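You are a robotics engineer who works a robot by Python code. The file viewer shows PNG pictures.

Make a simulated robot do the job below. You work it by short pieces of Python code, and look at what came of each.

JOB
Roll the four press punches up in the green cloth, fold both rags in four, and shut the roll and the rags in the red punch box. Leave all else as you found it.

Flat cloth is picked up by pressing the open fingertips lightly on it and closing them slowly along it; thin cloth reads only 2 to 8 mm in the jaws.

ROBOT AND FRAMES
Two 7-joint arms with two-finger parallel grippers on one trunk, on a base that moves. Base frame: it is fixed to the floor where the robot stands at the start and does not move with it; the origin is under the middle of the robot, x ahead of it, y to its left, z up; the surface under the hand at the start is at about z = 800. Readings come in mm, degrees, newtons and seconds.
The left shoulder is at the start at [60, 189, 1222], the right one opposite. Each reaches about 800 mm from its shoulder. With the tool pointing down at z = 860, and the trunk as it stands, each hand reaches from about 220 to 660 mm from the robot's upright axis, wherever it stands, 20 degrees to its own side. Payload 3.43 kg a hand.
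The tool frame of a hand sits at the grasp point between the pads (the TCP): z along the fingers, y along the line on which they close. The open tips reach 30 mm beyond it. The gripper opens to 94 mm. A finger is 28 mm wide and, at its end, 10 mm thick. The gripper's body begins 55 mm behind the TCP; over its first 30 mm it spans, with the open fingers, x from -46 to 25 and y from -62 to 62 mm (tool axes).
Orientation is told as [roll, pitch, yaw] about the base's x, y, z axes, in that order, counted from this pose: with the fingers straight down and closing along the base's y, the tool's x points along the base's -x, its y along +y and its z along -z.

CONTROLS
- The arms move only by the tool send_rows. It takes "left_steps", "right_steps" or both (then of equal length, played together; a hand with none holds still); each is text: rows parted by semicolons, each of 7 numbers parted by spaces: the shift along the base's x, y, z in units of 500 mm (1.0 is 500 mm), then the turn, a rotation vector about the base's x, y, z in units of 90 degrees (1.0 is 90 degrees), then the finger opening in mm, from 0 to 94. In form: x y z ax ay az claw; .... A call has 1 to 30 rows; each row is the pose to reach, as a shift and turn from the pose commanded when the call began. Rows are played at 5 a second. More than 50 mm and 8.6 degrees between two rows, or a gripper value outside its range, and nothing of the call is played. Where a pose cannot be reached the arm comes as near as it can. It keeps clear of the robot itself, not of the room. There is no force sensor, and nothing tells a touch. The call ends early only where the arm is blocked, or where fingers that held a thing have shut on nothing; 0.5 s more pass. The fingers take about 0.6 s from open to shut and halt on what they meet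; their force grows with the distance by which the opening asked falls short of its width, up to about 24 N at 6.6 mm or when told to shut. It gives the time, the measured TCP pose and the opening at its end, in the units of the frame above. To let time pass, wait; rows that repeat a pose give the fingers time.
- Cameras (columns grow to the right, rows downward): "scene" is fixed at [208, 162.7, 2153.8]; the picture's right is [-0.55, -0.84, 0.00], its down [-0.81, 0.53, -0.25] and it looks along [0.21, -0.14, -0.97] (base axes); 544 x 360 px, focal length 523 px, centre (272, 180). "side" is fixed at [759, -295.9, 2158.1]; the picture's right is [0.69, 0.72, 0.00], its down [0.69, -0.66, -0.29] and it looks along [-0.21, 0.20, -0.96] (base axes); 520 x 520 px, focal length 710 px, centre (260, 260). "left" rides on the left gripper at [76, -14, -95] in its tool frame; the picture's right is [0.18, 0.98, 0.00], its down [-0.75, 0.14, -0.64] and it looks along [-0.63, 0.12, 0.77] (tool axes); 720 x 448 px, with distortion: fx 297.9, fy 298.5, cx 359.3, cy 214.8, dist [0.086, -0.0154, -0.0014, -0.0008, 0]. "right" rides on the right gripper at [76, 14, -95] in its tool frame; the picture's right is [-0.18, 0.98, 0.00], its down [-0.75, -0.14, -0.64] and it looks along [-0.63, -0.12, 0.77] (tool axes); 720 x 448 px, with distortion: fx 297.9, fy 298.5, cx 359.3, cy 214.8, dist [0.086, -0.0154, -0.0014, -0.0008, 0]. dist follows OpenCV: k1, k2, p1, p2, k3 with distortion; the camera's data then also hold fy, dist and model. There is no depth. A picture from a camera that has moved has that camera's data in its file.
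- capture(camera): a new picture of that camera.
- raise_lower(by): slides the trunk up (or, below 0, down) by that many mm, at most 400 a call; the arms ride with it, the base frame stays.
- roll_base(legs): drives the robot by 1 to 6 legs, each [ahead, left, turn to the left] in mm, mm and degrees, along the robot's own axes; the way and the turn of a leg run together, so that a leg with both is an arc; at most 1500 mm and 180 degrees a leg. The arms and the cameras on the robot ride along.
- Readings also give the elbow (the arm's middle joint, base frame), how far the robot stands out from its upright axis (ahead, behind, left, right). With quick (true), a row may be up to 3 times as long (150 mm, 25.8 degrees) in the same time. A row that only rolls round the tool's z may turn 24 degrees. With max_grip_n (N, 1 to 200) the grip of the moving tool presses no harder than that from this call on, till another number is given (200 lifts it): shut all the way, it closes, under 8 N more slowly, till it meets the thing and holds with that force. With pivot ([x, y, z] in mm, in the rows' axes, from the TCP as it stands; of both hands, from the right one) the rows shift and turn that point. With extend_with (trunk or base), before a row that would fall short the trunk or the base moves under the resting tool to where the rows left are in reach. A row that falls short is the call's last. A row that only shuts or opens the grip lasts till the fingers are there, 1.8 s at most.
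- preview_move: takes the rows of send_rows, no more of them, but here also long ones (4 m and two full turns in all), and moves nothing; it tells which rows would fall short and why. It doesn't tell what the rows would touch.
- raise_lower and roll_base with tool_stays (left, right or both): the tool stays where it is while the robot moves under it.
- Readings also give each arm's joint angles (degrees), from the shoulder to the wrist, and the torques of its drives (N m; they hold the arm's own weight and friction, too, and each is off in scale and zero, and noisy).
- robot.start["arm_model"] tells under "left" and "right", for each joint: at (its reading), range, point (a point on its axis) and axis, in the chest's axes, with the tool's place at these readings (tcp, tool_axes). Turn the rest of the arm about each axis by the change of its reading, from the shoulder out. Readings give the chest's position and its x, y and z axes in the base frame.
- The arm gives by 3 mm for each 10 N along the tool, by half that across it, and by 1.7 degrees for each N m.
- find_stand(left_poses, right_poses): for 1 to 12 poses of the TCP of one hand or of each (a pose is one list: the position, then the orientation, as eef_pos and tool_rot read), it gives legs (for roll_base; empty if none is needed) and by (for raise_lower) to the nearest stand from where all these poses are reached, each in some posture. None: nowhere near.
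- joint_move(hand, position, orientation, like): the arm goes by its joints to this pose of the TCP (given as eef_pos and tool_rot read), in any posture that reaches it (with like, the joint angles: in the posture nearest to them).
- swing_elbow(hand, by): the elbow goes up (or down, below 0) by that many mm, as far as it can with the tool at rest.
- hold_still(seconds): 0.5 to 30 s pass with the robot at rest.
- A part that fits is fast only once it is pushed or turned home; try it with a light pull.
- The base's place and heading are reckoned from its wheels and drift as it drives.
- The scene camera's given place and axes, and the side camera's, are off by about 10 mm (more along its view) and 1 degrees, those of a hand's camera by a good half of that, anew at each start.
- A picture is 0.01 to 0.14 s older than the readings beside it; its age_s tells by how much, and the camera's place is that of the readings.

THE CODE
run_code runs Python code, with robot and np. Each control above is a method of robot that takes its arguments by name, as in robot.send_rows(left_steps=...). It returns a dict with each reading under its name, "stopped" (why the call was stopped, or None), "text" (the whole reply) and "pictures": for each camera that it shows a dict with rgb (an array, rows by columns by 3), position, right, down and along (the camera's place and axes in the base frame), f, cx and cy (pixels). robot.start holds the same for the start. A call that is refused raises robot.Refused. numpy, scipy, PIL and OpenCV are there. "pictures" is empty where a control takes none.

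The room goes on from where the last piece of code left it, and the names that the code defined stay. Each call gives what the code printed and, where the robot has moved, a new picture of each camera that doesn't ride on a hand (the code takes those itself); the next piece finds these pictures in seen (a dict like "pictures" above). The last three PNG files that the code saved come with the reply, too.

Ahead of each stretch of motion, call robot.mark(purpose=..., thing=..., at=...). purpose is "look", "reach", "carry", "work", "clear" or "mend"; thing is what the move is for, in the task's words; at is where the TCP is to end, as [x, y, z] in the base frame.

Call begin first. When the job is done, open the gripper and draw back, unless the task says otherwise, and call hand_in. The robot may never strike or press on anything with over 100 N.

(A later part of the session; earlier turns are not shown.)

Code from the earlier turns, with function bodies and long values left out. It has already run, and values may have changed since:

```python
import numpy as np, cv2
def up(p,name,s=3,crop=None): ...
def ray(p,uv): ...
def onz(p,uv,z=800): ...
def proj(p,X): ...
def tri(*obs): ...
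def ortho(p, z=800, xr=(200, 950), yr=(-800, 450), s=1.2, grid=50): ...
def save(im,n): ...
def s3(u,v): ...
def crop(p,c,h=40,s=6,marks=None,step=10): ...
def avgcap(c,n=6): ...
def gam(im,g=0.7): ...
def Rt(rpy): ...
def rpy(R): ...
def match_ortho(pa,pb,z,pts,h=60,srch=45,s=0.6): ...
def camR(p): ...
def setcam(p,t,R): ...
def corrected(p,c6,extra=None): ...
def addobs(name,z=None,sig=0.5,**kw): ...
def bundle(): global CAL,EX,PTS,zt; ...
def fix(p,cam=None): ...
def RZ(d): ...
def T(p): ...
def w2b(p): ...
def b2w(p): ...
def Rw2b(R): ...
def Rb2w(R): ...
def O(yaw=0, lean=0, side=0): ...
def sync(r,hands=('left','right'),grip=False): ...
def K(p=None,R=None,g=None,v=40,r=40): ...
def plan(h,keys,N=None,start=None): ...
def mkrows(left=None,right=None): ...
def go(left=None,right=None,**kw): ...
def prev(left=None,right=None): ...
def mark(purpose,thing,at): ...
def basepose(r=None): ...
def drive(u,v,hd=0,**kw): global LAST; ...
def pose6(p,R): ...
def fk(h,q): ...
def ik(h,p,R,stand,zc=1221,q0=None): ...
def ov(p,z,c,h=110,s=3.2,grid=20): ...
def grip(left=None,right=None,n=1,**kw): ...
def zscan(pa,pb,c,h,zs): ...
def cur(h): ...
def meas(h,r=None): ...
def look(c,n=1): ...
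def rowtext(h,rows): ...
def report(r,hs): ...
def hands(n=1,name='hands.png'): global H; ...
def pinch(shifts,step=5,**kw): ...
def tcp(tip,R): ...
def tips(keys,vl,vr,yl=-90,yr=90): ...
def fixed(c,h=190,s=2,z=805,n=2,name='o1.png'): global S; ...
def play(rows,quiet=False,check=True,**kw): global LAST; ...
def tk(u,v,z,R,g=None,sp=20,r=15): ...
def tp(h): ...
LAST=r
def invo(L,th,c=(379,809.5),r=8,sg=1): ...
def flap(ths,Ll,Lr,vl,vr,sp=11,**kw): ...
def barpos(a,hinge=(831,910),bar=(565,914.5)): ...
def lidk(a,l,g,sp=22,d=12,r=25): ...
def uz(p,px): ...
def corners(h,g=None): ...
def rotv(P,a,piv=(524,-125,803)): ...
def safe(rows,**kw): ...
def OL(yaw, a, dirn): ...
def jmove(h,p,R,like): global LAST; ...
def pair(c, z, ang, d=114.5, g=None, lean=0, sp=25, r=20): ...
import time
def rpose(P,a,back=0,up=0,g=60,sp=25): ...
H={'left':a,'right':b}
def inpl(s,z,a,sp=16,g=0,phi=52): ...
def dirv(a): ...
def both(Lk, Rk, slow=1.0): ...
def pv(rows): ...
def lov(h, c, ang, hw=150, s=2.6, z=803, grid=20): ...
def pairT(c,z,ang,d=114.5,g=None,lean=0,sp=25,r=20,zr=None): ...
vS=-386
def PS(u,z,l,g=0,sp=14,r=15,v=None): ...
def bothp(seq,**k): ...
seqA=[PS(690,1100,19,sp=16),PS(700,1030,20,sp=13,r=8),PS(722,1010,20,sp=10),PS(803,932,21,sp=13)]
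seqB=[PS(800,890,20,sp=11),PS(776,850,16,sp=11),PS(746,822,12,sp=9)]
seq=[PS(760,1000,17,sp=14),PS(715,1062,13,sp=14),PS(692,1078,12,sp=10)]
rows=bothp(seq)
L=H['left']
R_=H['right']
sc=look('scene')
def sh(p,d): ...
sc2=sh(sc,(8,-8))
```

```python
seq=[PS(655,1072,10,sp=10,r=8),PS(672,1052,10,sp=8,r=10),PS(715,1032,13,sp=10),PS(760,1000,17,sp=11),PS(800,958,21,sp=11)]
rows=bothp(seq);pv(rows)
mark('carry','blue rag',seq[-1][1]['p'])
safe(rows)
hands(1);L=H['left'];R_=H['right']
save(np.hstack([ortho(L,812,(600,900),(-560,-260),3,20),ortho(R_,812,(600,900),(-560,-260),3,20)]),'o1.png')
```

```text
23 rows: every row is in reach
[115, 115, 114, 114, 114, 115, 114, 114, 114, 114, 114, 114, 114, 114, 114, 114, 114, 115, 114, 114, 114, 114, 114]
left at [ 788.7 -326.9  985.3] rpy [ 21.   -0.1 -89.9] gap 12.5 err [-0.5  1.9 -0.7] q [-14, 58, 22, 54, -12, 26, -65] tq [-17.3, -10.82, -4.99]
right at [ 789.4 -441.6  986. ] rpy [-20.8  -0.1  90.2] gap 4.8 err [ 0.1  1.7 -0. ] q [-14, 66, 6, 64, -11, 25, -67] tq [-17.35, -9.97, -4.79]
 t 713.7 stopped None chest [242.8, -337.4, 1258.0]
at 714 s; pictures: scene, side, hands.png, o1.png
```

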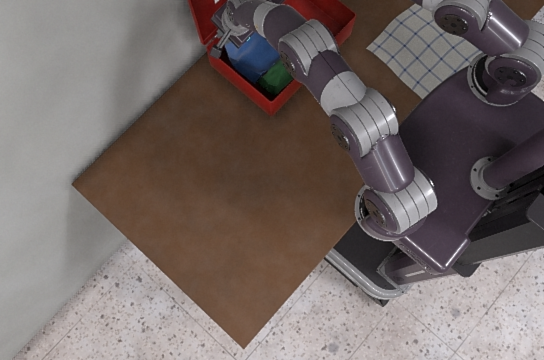

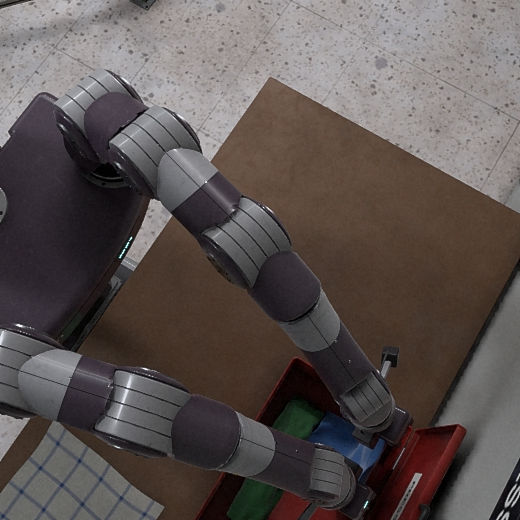

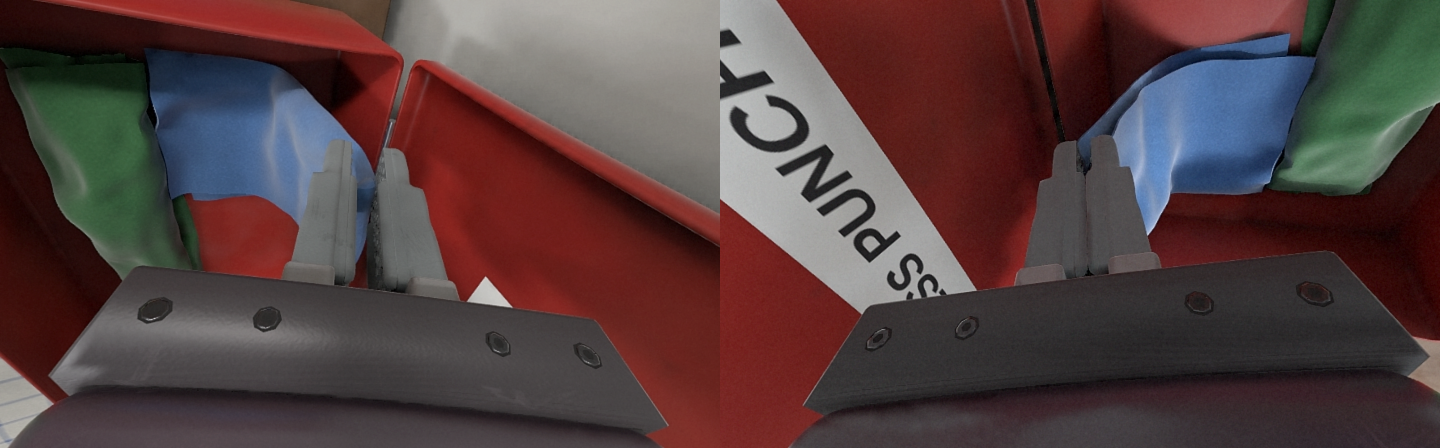

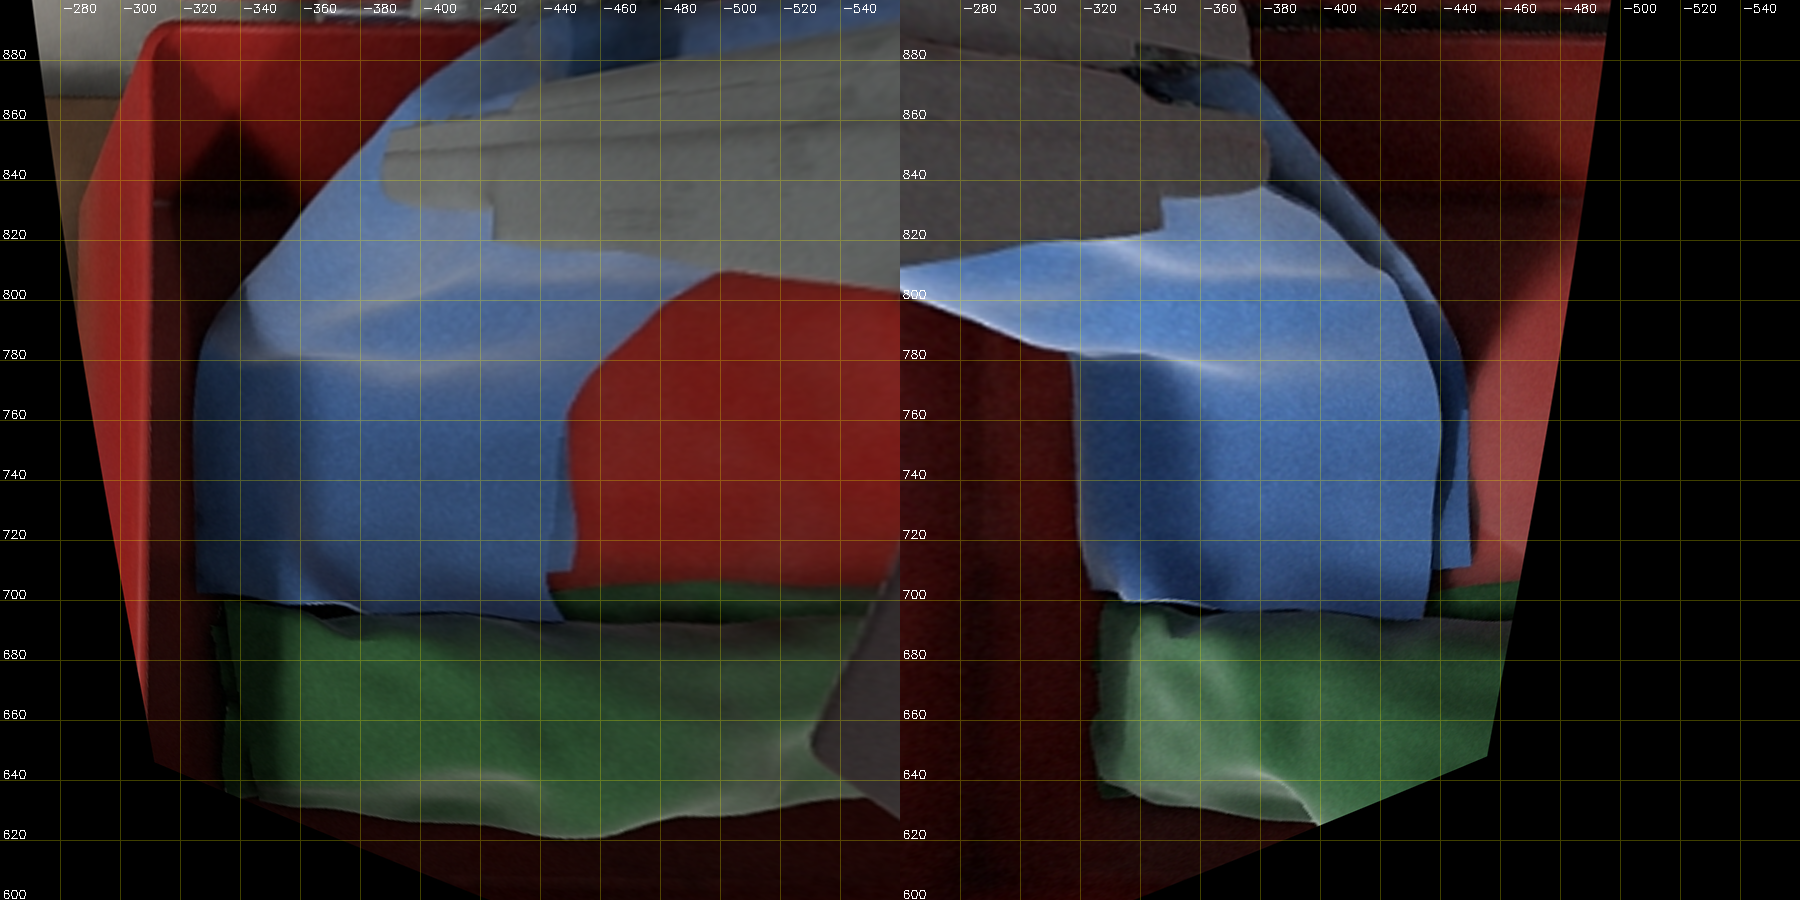

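```python
vS=-386.5
seq=[PS(803,902,21,sp=12),PS(780,855,17,sp=11),PS(744,824,13,sp=9)]
rows=bothp(seq);pv(rows)
mark('work','blue rag',seq[-1][1]['p'])
safe(rows)
hands(1);L=H['left'];R_=H['right']
save(np.hstack([ortho(L,815,(600,900),(-560,-260),3,20),ortho(R_,815,(600,900),(-560,-260),3,20)]),'o1.png')
```

```text
16 rows: every row is in reach
[114, 114, 114, 114, 115, 114, 114, 114, 115, 114, 114, 114, 114, 114, 114, 114]
left at [ 737.6 -327.9  853.1] rpy [ 13.2   0.  -89.9] gap 12.5 err [ 0.4  1.4 -0.1] q [-15, 74, 22, 47, -9, 24, -66] tq [-16.87, -9.84, -4.67]
right at [ 736.6 -441.8  852.7] rpy [-13.2   0.1  90. ] gap 4.8 err [-0.7  2.  -0.5] q [-15, 80, 9, 57, -10, 21, -67] tq [-16.42, -9.4, -4.27]
 t 717.8 stopped None chest [242.7, -337.5, 1258.0]
at 718 s; pictures: scene, side, hands.png, o1.png
```

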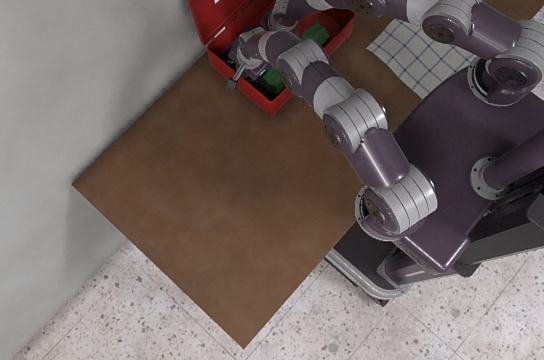

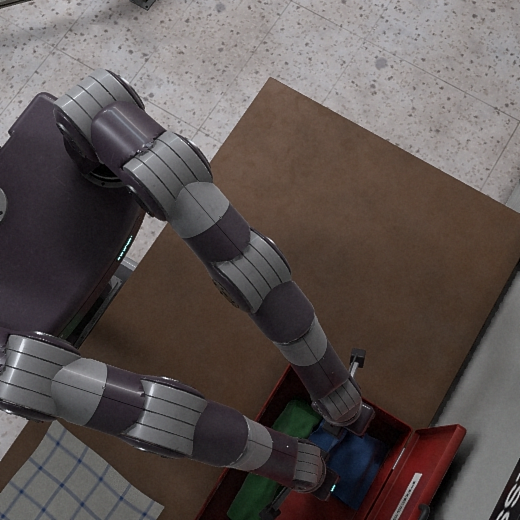

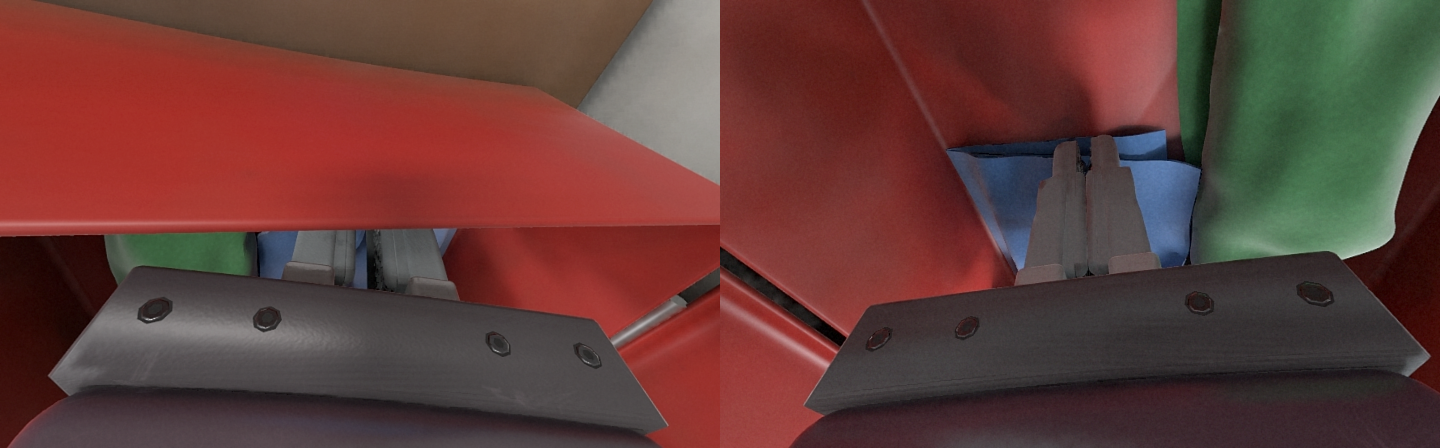

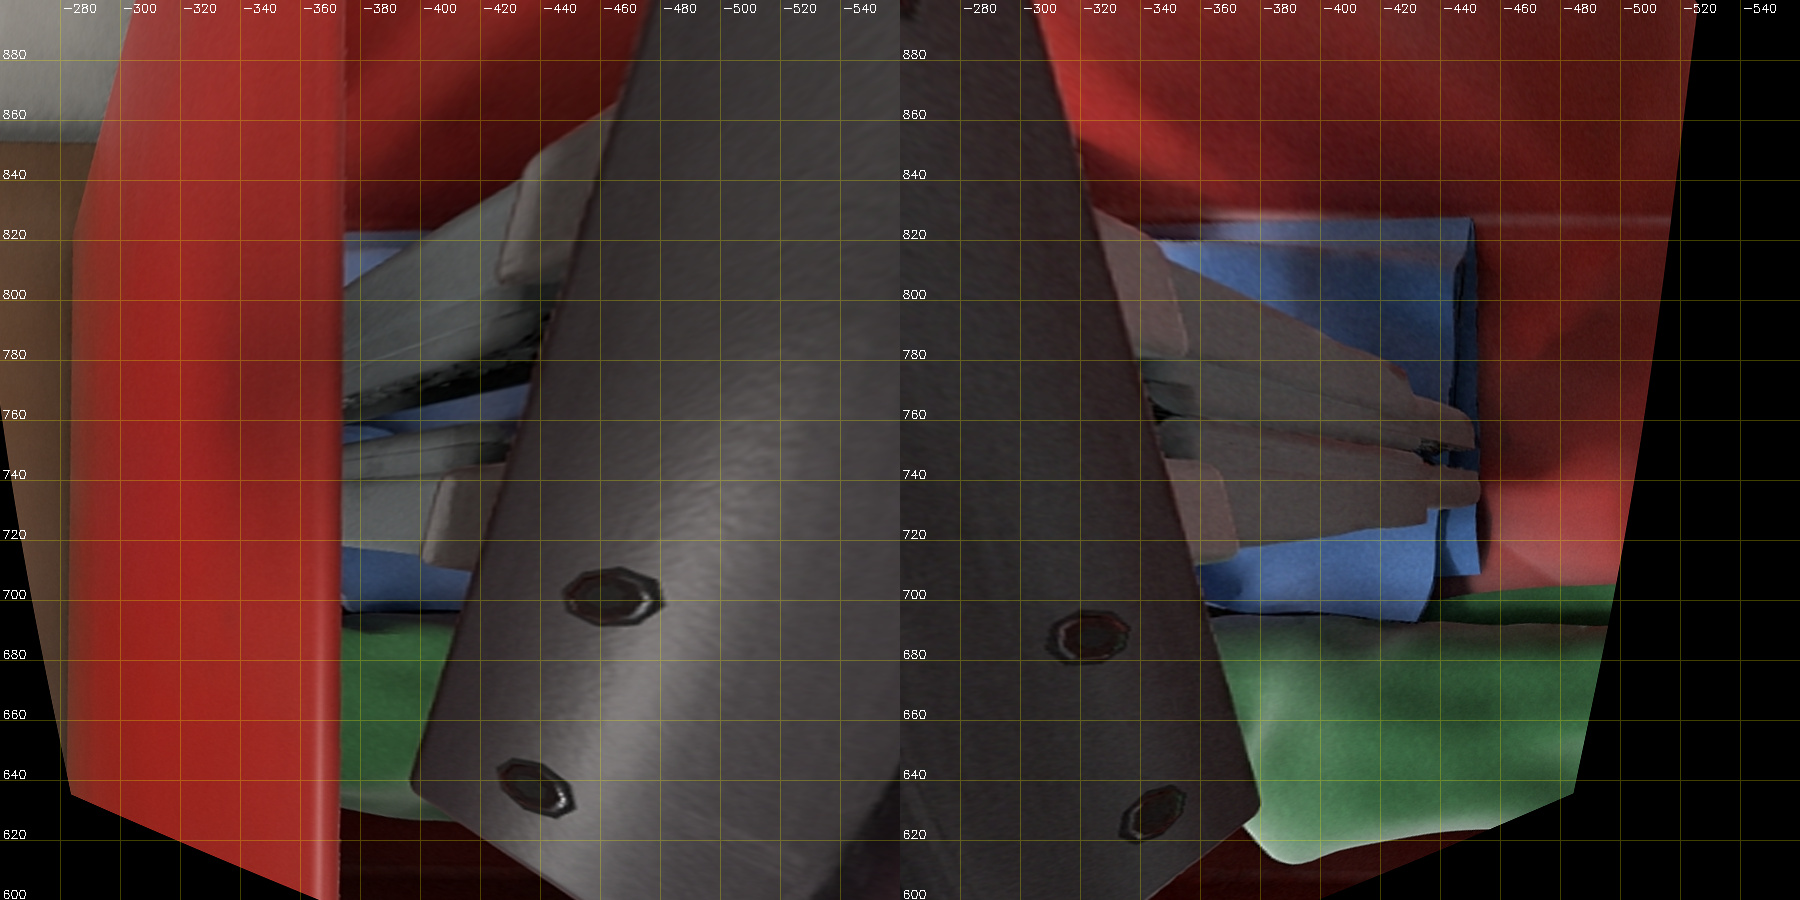

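```python
seq=[PS(741,822,13,0,sp=6,r=2),PS(738,826,13,34,sp=4,r=3),PS(728,860,12,42,sp=12),PS(690,950,10,46,sp=22)]
rows=bothp(seq);pv(rows)
mark('clear','blue rag',seq[-1][1]['p'])
safe(rows)
hands(2);L=H['left'];R_=H['right']
save(np.hstack([ortho(L,815,(600,900),(-560,-260),3,20),ortho(R_,815,(600,900),(-560,-260),3,20)]),'o1.png')
```

```text
11 rows: every row is in reach
[115, 114, 114, 114, 114, 114, 114, 114, 114, 114, 114]
left at [ 685.5 -328.3  979.4] rpy [ 10.2   0.  -89.8] gap 46.4 err [ 0.7  1.  -0.1] q [-17, 44, 30, 72, -7, 25, -66] tq [-14.63, -10.24, -4.62]
right at [ 684.4 -442.5  979.3] rpy [-10.1   0.   89.9] gap 45.8 err [-0.4  1.3 -0.2] q [-16, 52, 14, 82, -8, 22, -67] tq [-14.74, -9.09, -4.1]
 t 720.5 stopped None chest [242.2, -337.5, 1258.1]
at 720 s; pictures: scene, side, hands.png, o1.png
```

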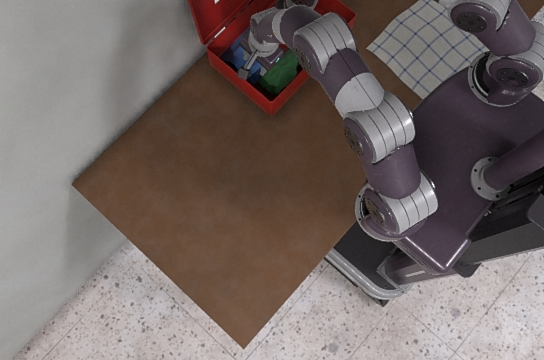

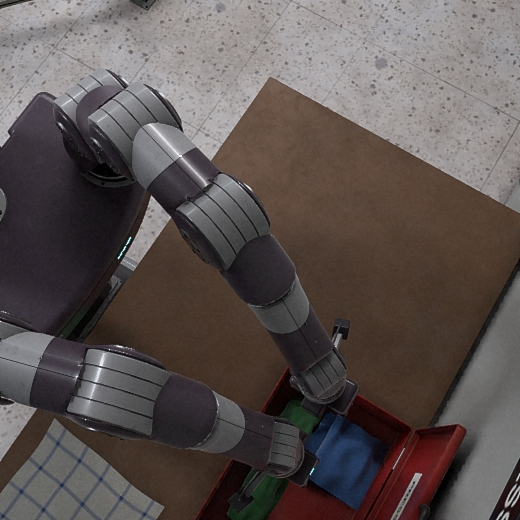

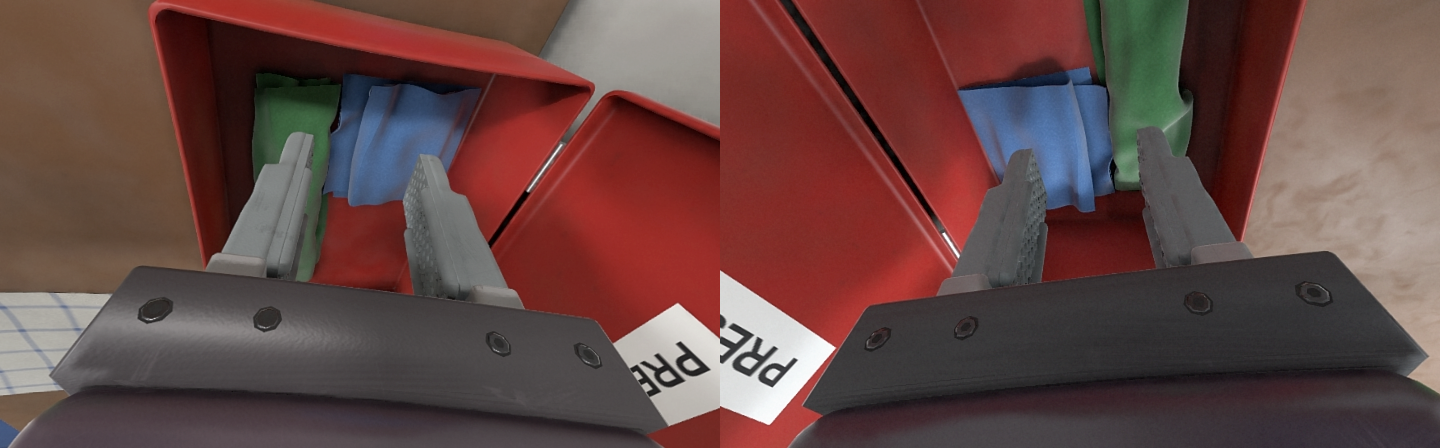

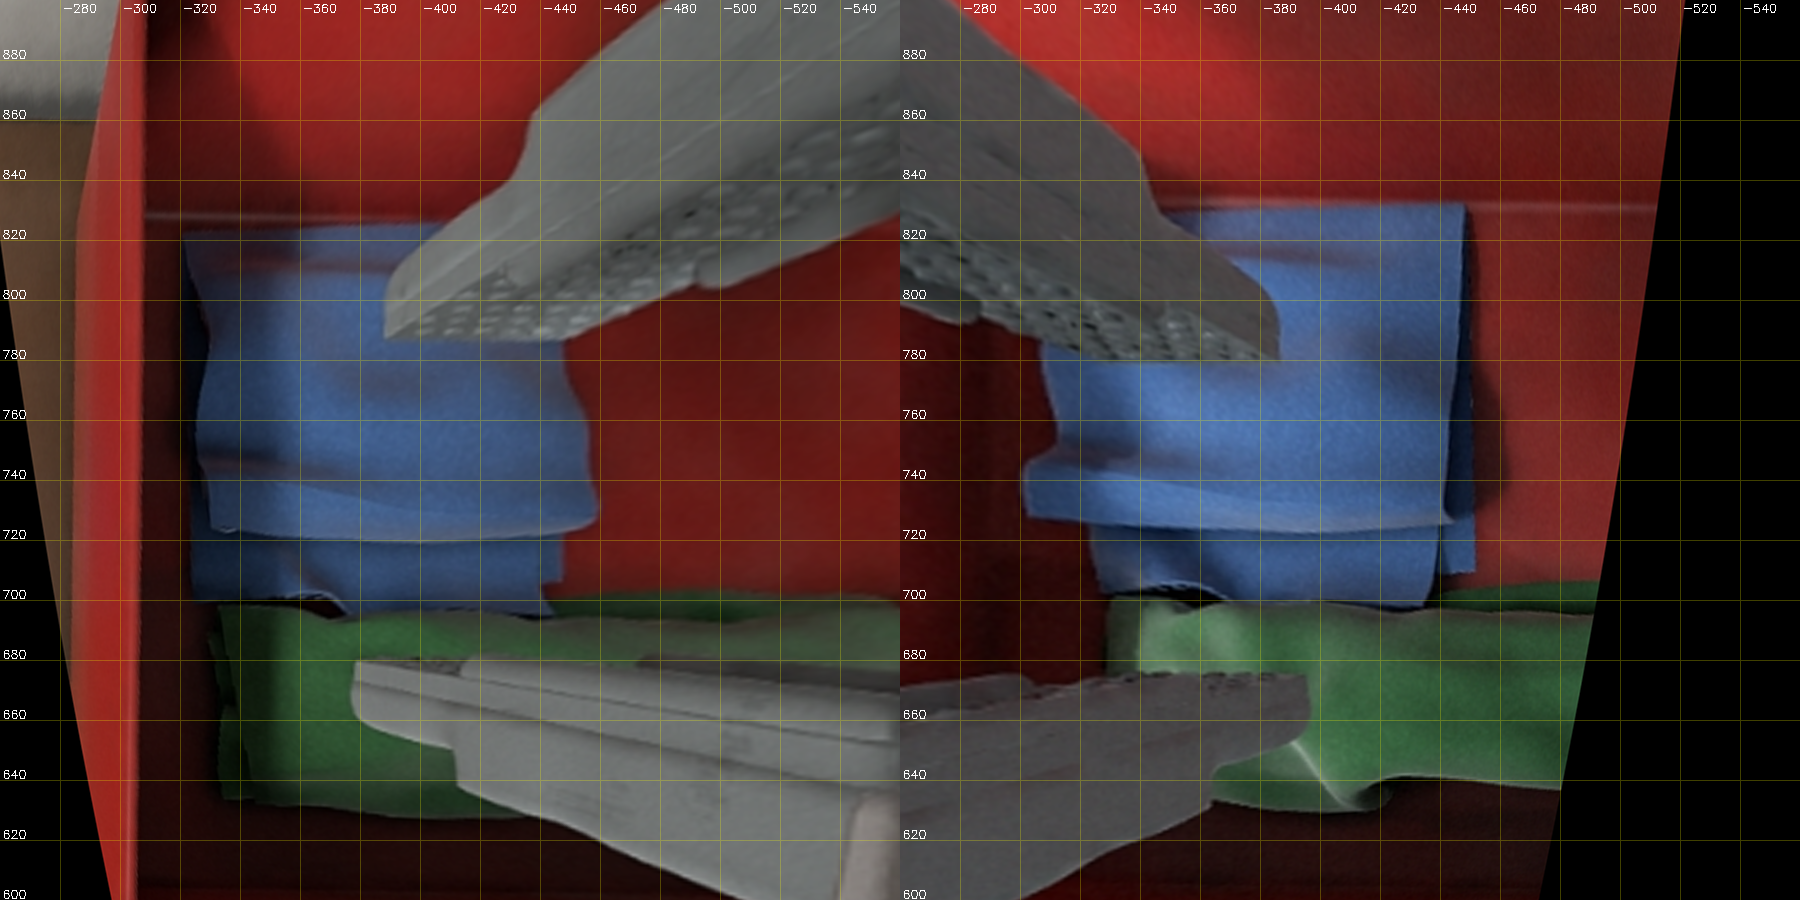

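```python
hands(3);L=H['left'];R_=H['right'];sd=look('side',3)
save(np.hstack([crop(gam(L['rgb'],.6),(385,135),(70,80),6,step=10),crop(gam(R_['rgb'],.6),(335,135),(70,80),6,step=10)]),'c1.png')
save(crop(gam(sd['rgb'],.55),(345,460),(55,55),8,step=10),'c2.png')
print(tri((L,(370,86)),(R_,(375,211))),tri((L,(349,205)),(R_,(351,81))),tri((L,(343,73)),(R_,(391,194))))
```

```text
(array([ 718.4, -323.2,  840.4]), [2.4, 2.4]) (array([ 722.2, -446.9,  828.9]), [0.1, 0.1]) (array([ 702.9, -324.6,  814.6]), [3.6, 3.6])
at 720 s; pictures: hands.png, c1.png, c2.png
```

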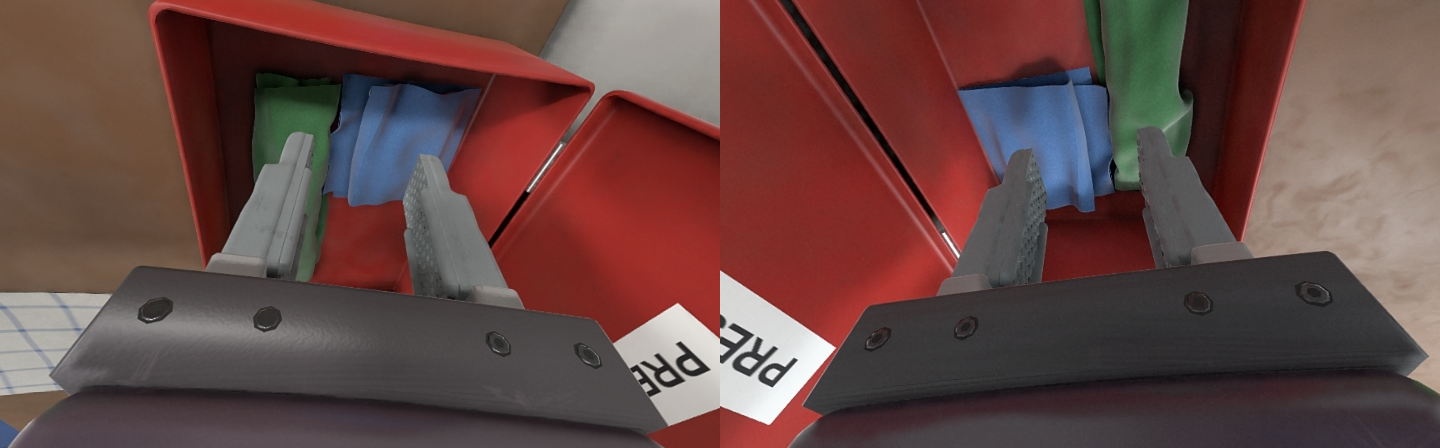

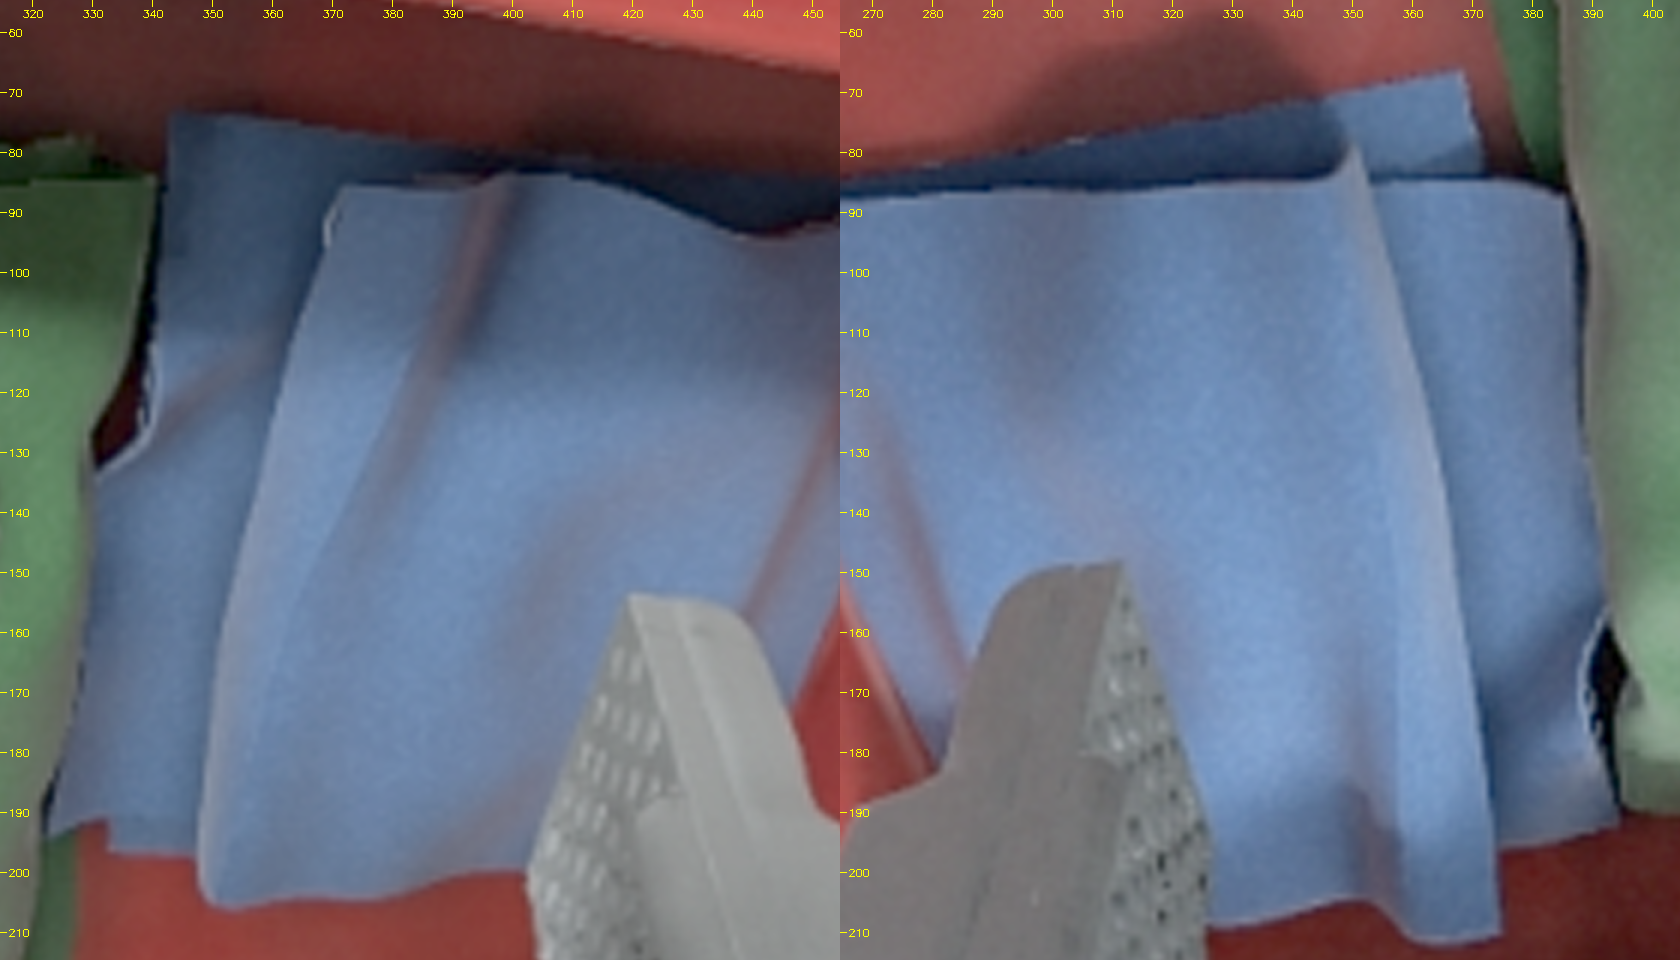

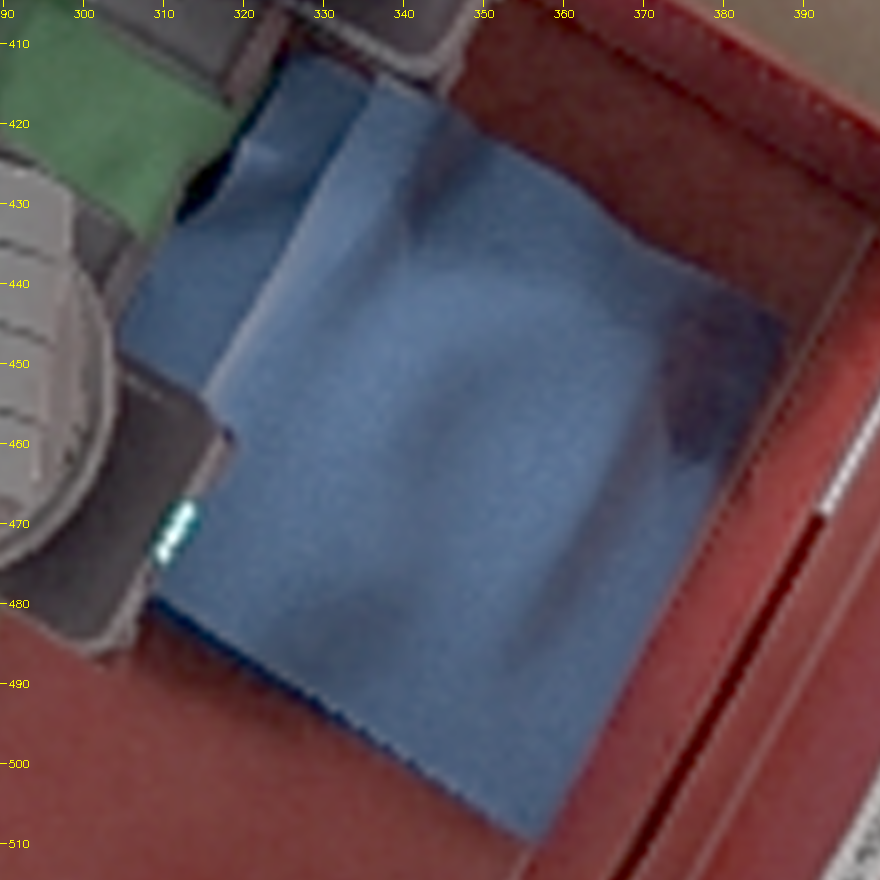

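```python
S={k:look(k,2) for k in('scene','side')}
save(np.hstack([gam(ortho(S['scene'],803,(200,640),(-980,-540),2,20),.8),gam(ortho(S['side'],803,(200,640),(-980,-540),2,20),.8)]),'o1.png')
st=robot.start['pictures']
print(st.keys())
save(np.hstack([cv2.resize(gam(st['scene']['rgb']),None,fx=1.6,fy=1.6),cv2.resize(gam(st['side']['rgb']),(576,576))]),'st.png')
print(basepose(),{k:v for k,v in LAST.items() if 'stand' in k or 'out' in k})
```

```text
dict_keys(['scene', 'right', 'left', 'side'])
(array([ 151.6, -378.2]), np.float64(-0.25)) {"left joints allow a turn about the tool's z of": [100.0, -240.0], "right joints allow a turn about the tool's z of": [240.0, -100.0], 'stands out': [580.0, 260.0, 270.0, 270.0]}
at 720 s; pictures: o1.png, st.png
```

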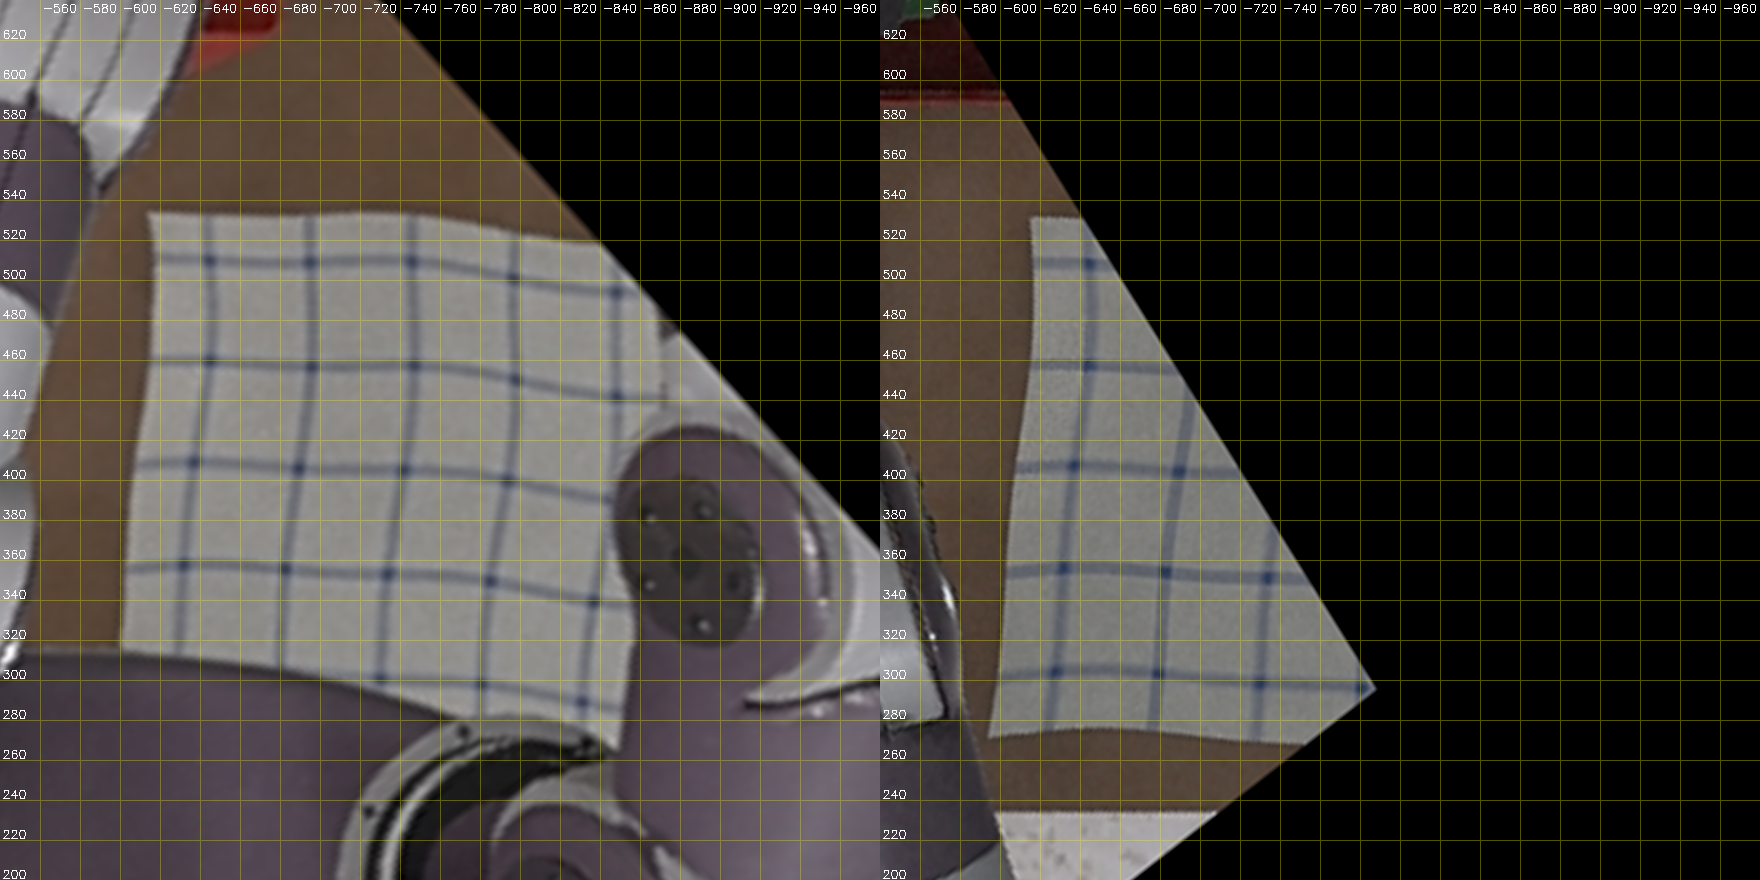

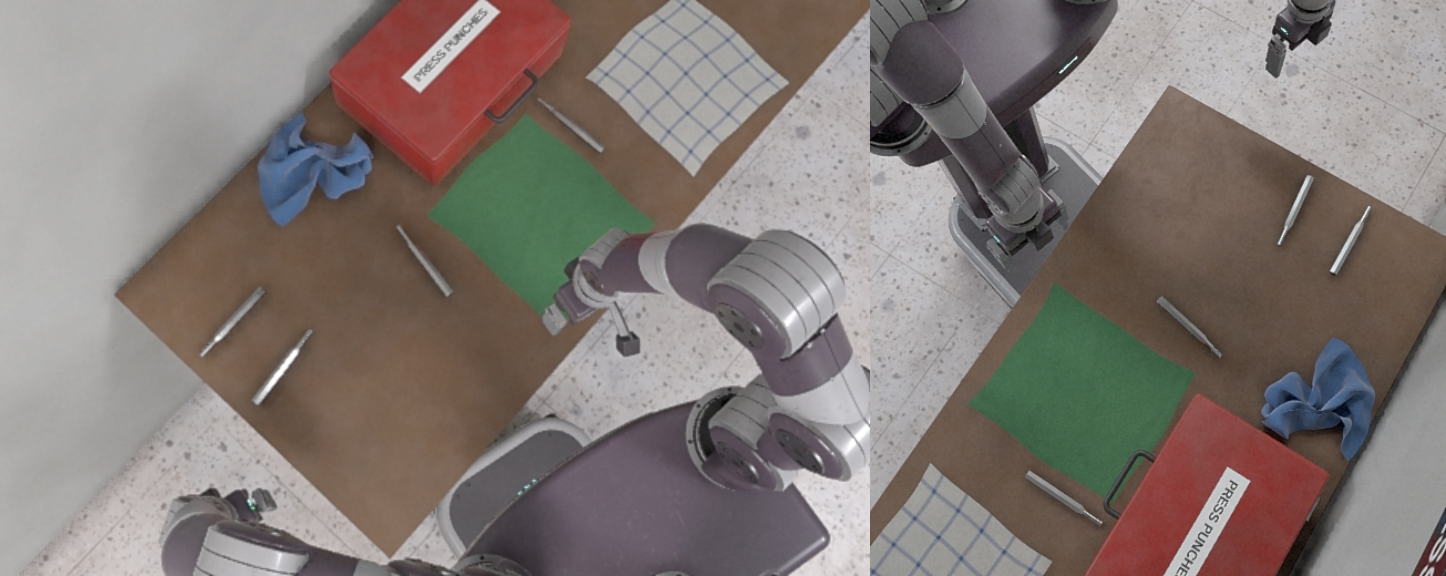

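```python
p0=dict(st['scene']);p0['cam']='scene';s0=T(fix(p0))
a=gam(ortho(s0,0,(-500,500),(-1500,-100),.6,100),.8)
b=gam(ortho(S['scene'],0,(-500,500),(-1500,-100),.6,100),.8)
save(np.hstack([a,b]),'o1.png')
save(gam(ortho(s0,803,(200,640),(-980,-540),2,20),.8),'o2.png')
```

```text
at 720 s; pictures: o1.png, o2.png
```

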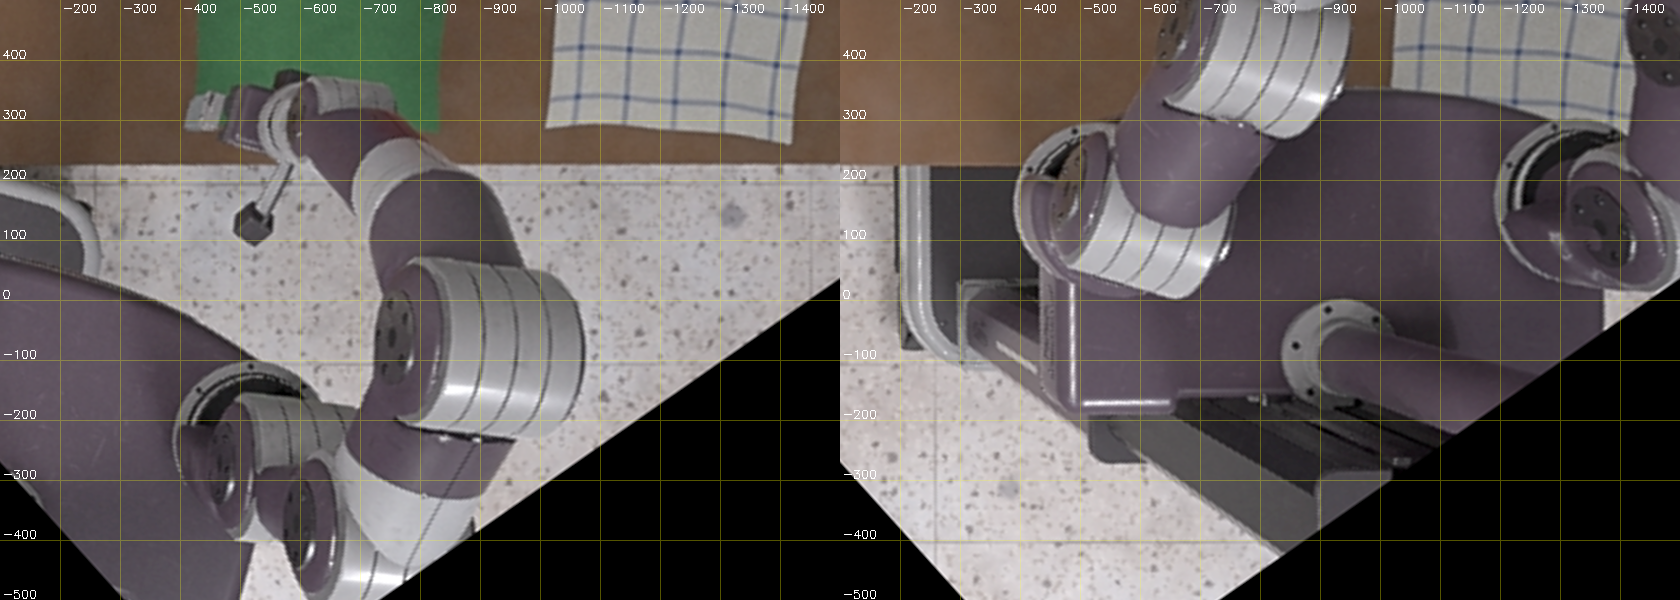

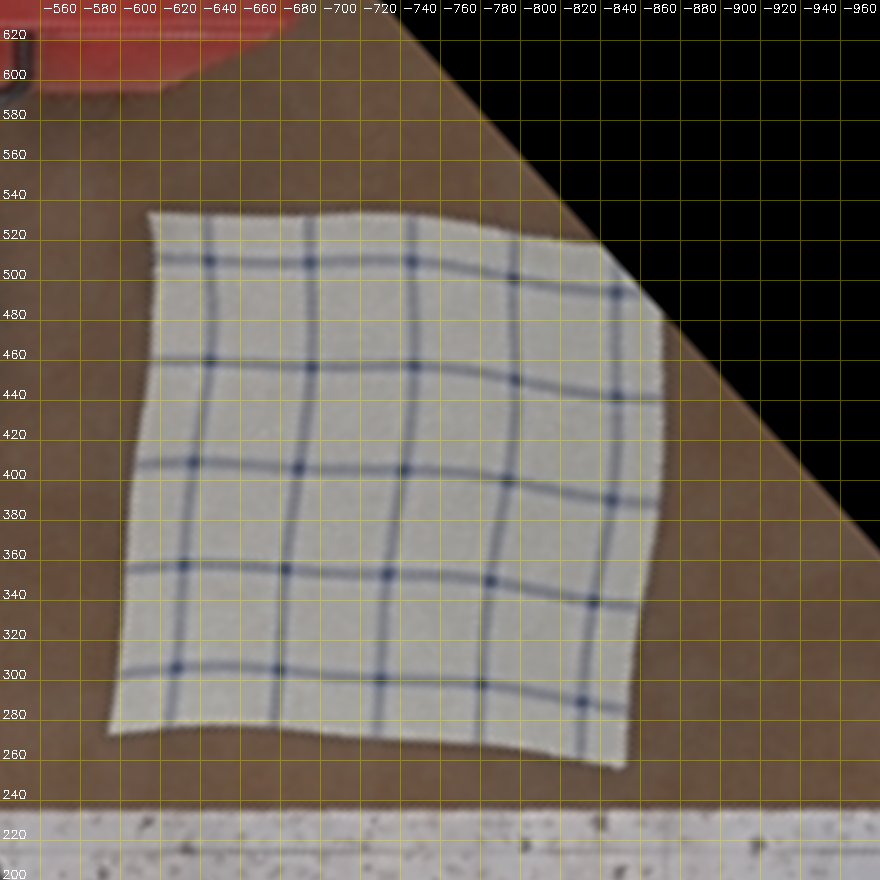

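```python
for b in [(20,-650),(25,-640)]:
    print(b,ik('left',[524,-747,831],O(-184),(*b,0),1258),ik('left',[524,-747,965],O(-184),(*b,0),1258),ik('right',[299,-731,831],O(-4),(*b,0),1258))
mark('reach','checked rag',[553,-712,980])
drive(22,-648)
hands(2);L=H['left'];R_=H['right']
save(np.hstack([gam(ortho(L,803,(200,640),(-980,-540),2,20),.8),gam(ortho(R_,803,(200,640),(-980,-540),2,20),.8)]),'o1.png')
```

```text
(20, -650) (0.3, array([ -33.,   88.,   22.,   18.,    0.,   52., -151.])) (0.0, array([ -33.,   60.,   27.,   43.,    0.,   51., -151.])) (0.0, array([-26.,  41.,  63.,  85.,   0.,  -8.,  30.]))
(25, -640) (0.2, array([ -34.,   88.,   22.,   17.,    0.,   52., -150.])) (0.0, array([ -34.,   61.,   22.,   47.,    0.,   50., -150.])) (0.0, array([-25.,  45.,  56.,  91.,   0., -12.,  29.]))
base (array([  15.5, -652.3]), np.float64(-0.45000000000000107)) None
left at [ 552.8 -601.   978.8] rpy [ 10.1  -0.1 -90. ] gap 46.4 err [0. 0. 0.] q [-17, 44, 30, 72, -7, 25, -66] tq [-15.46, -9.33, -4.2]
right at [ 551.1 -715.4  978.9] rpy [-10.1   0.1  89.8] gap 45.8 err [0. 0. 0.] q [-16, 52, 14, 82, -8, 22, -67] tq [-15.03, -8.81, -3.72]
 t 722.6 stopped None chest [184.4, -633.8, 1257.9]
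at 723 s; pictures: scene, side, hands.png, o1.png
```

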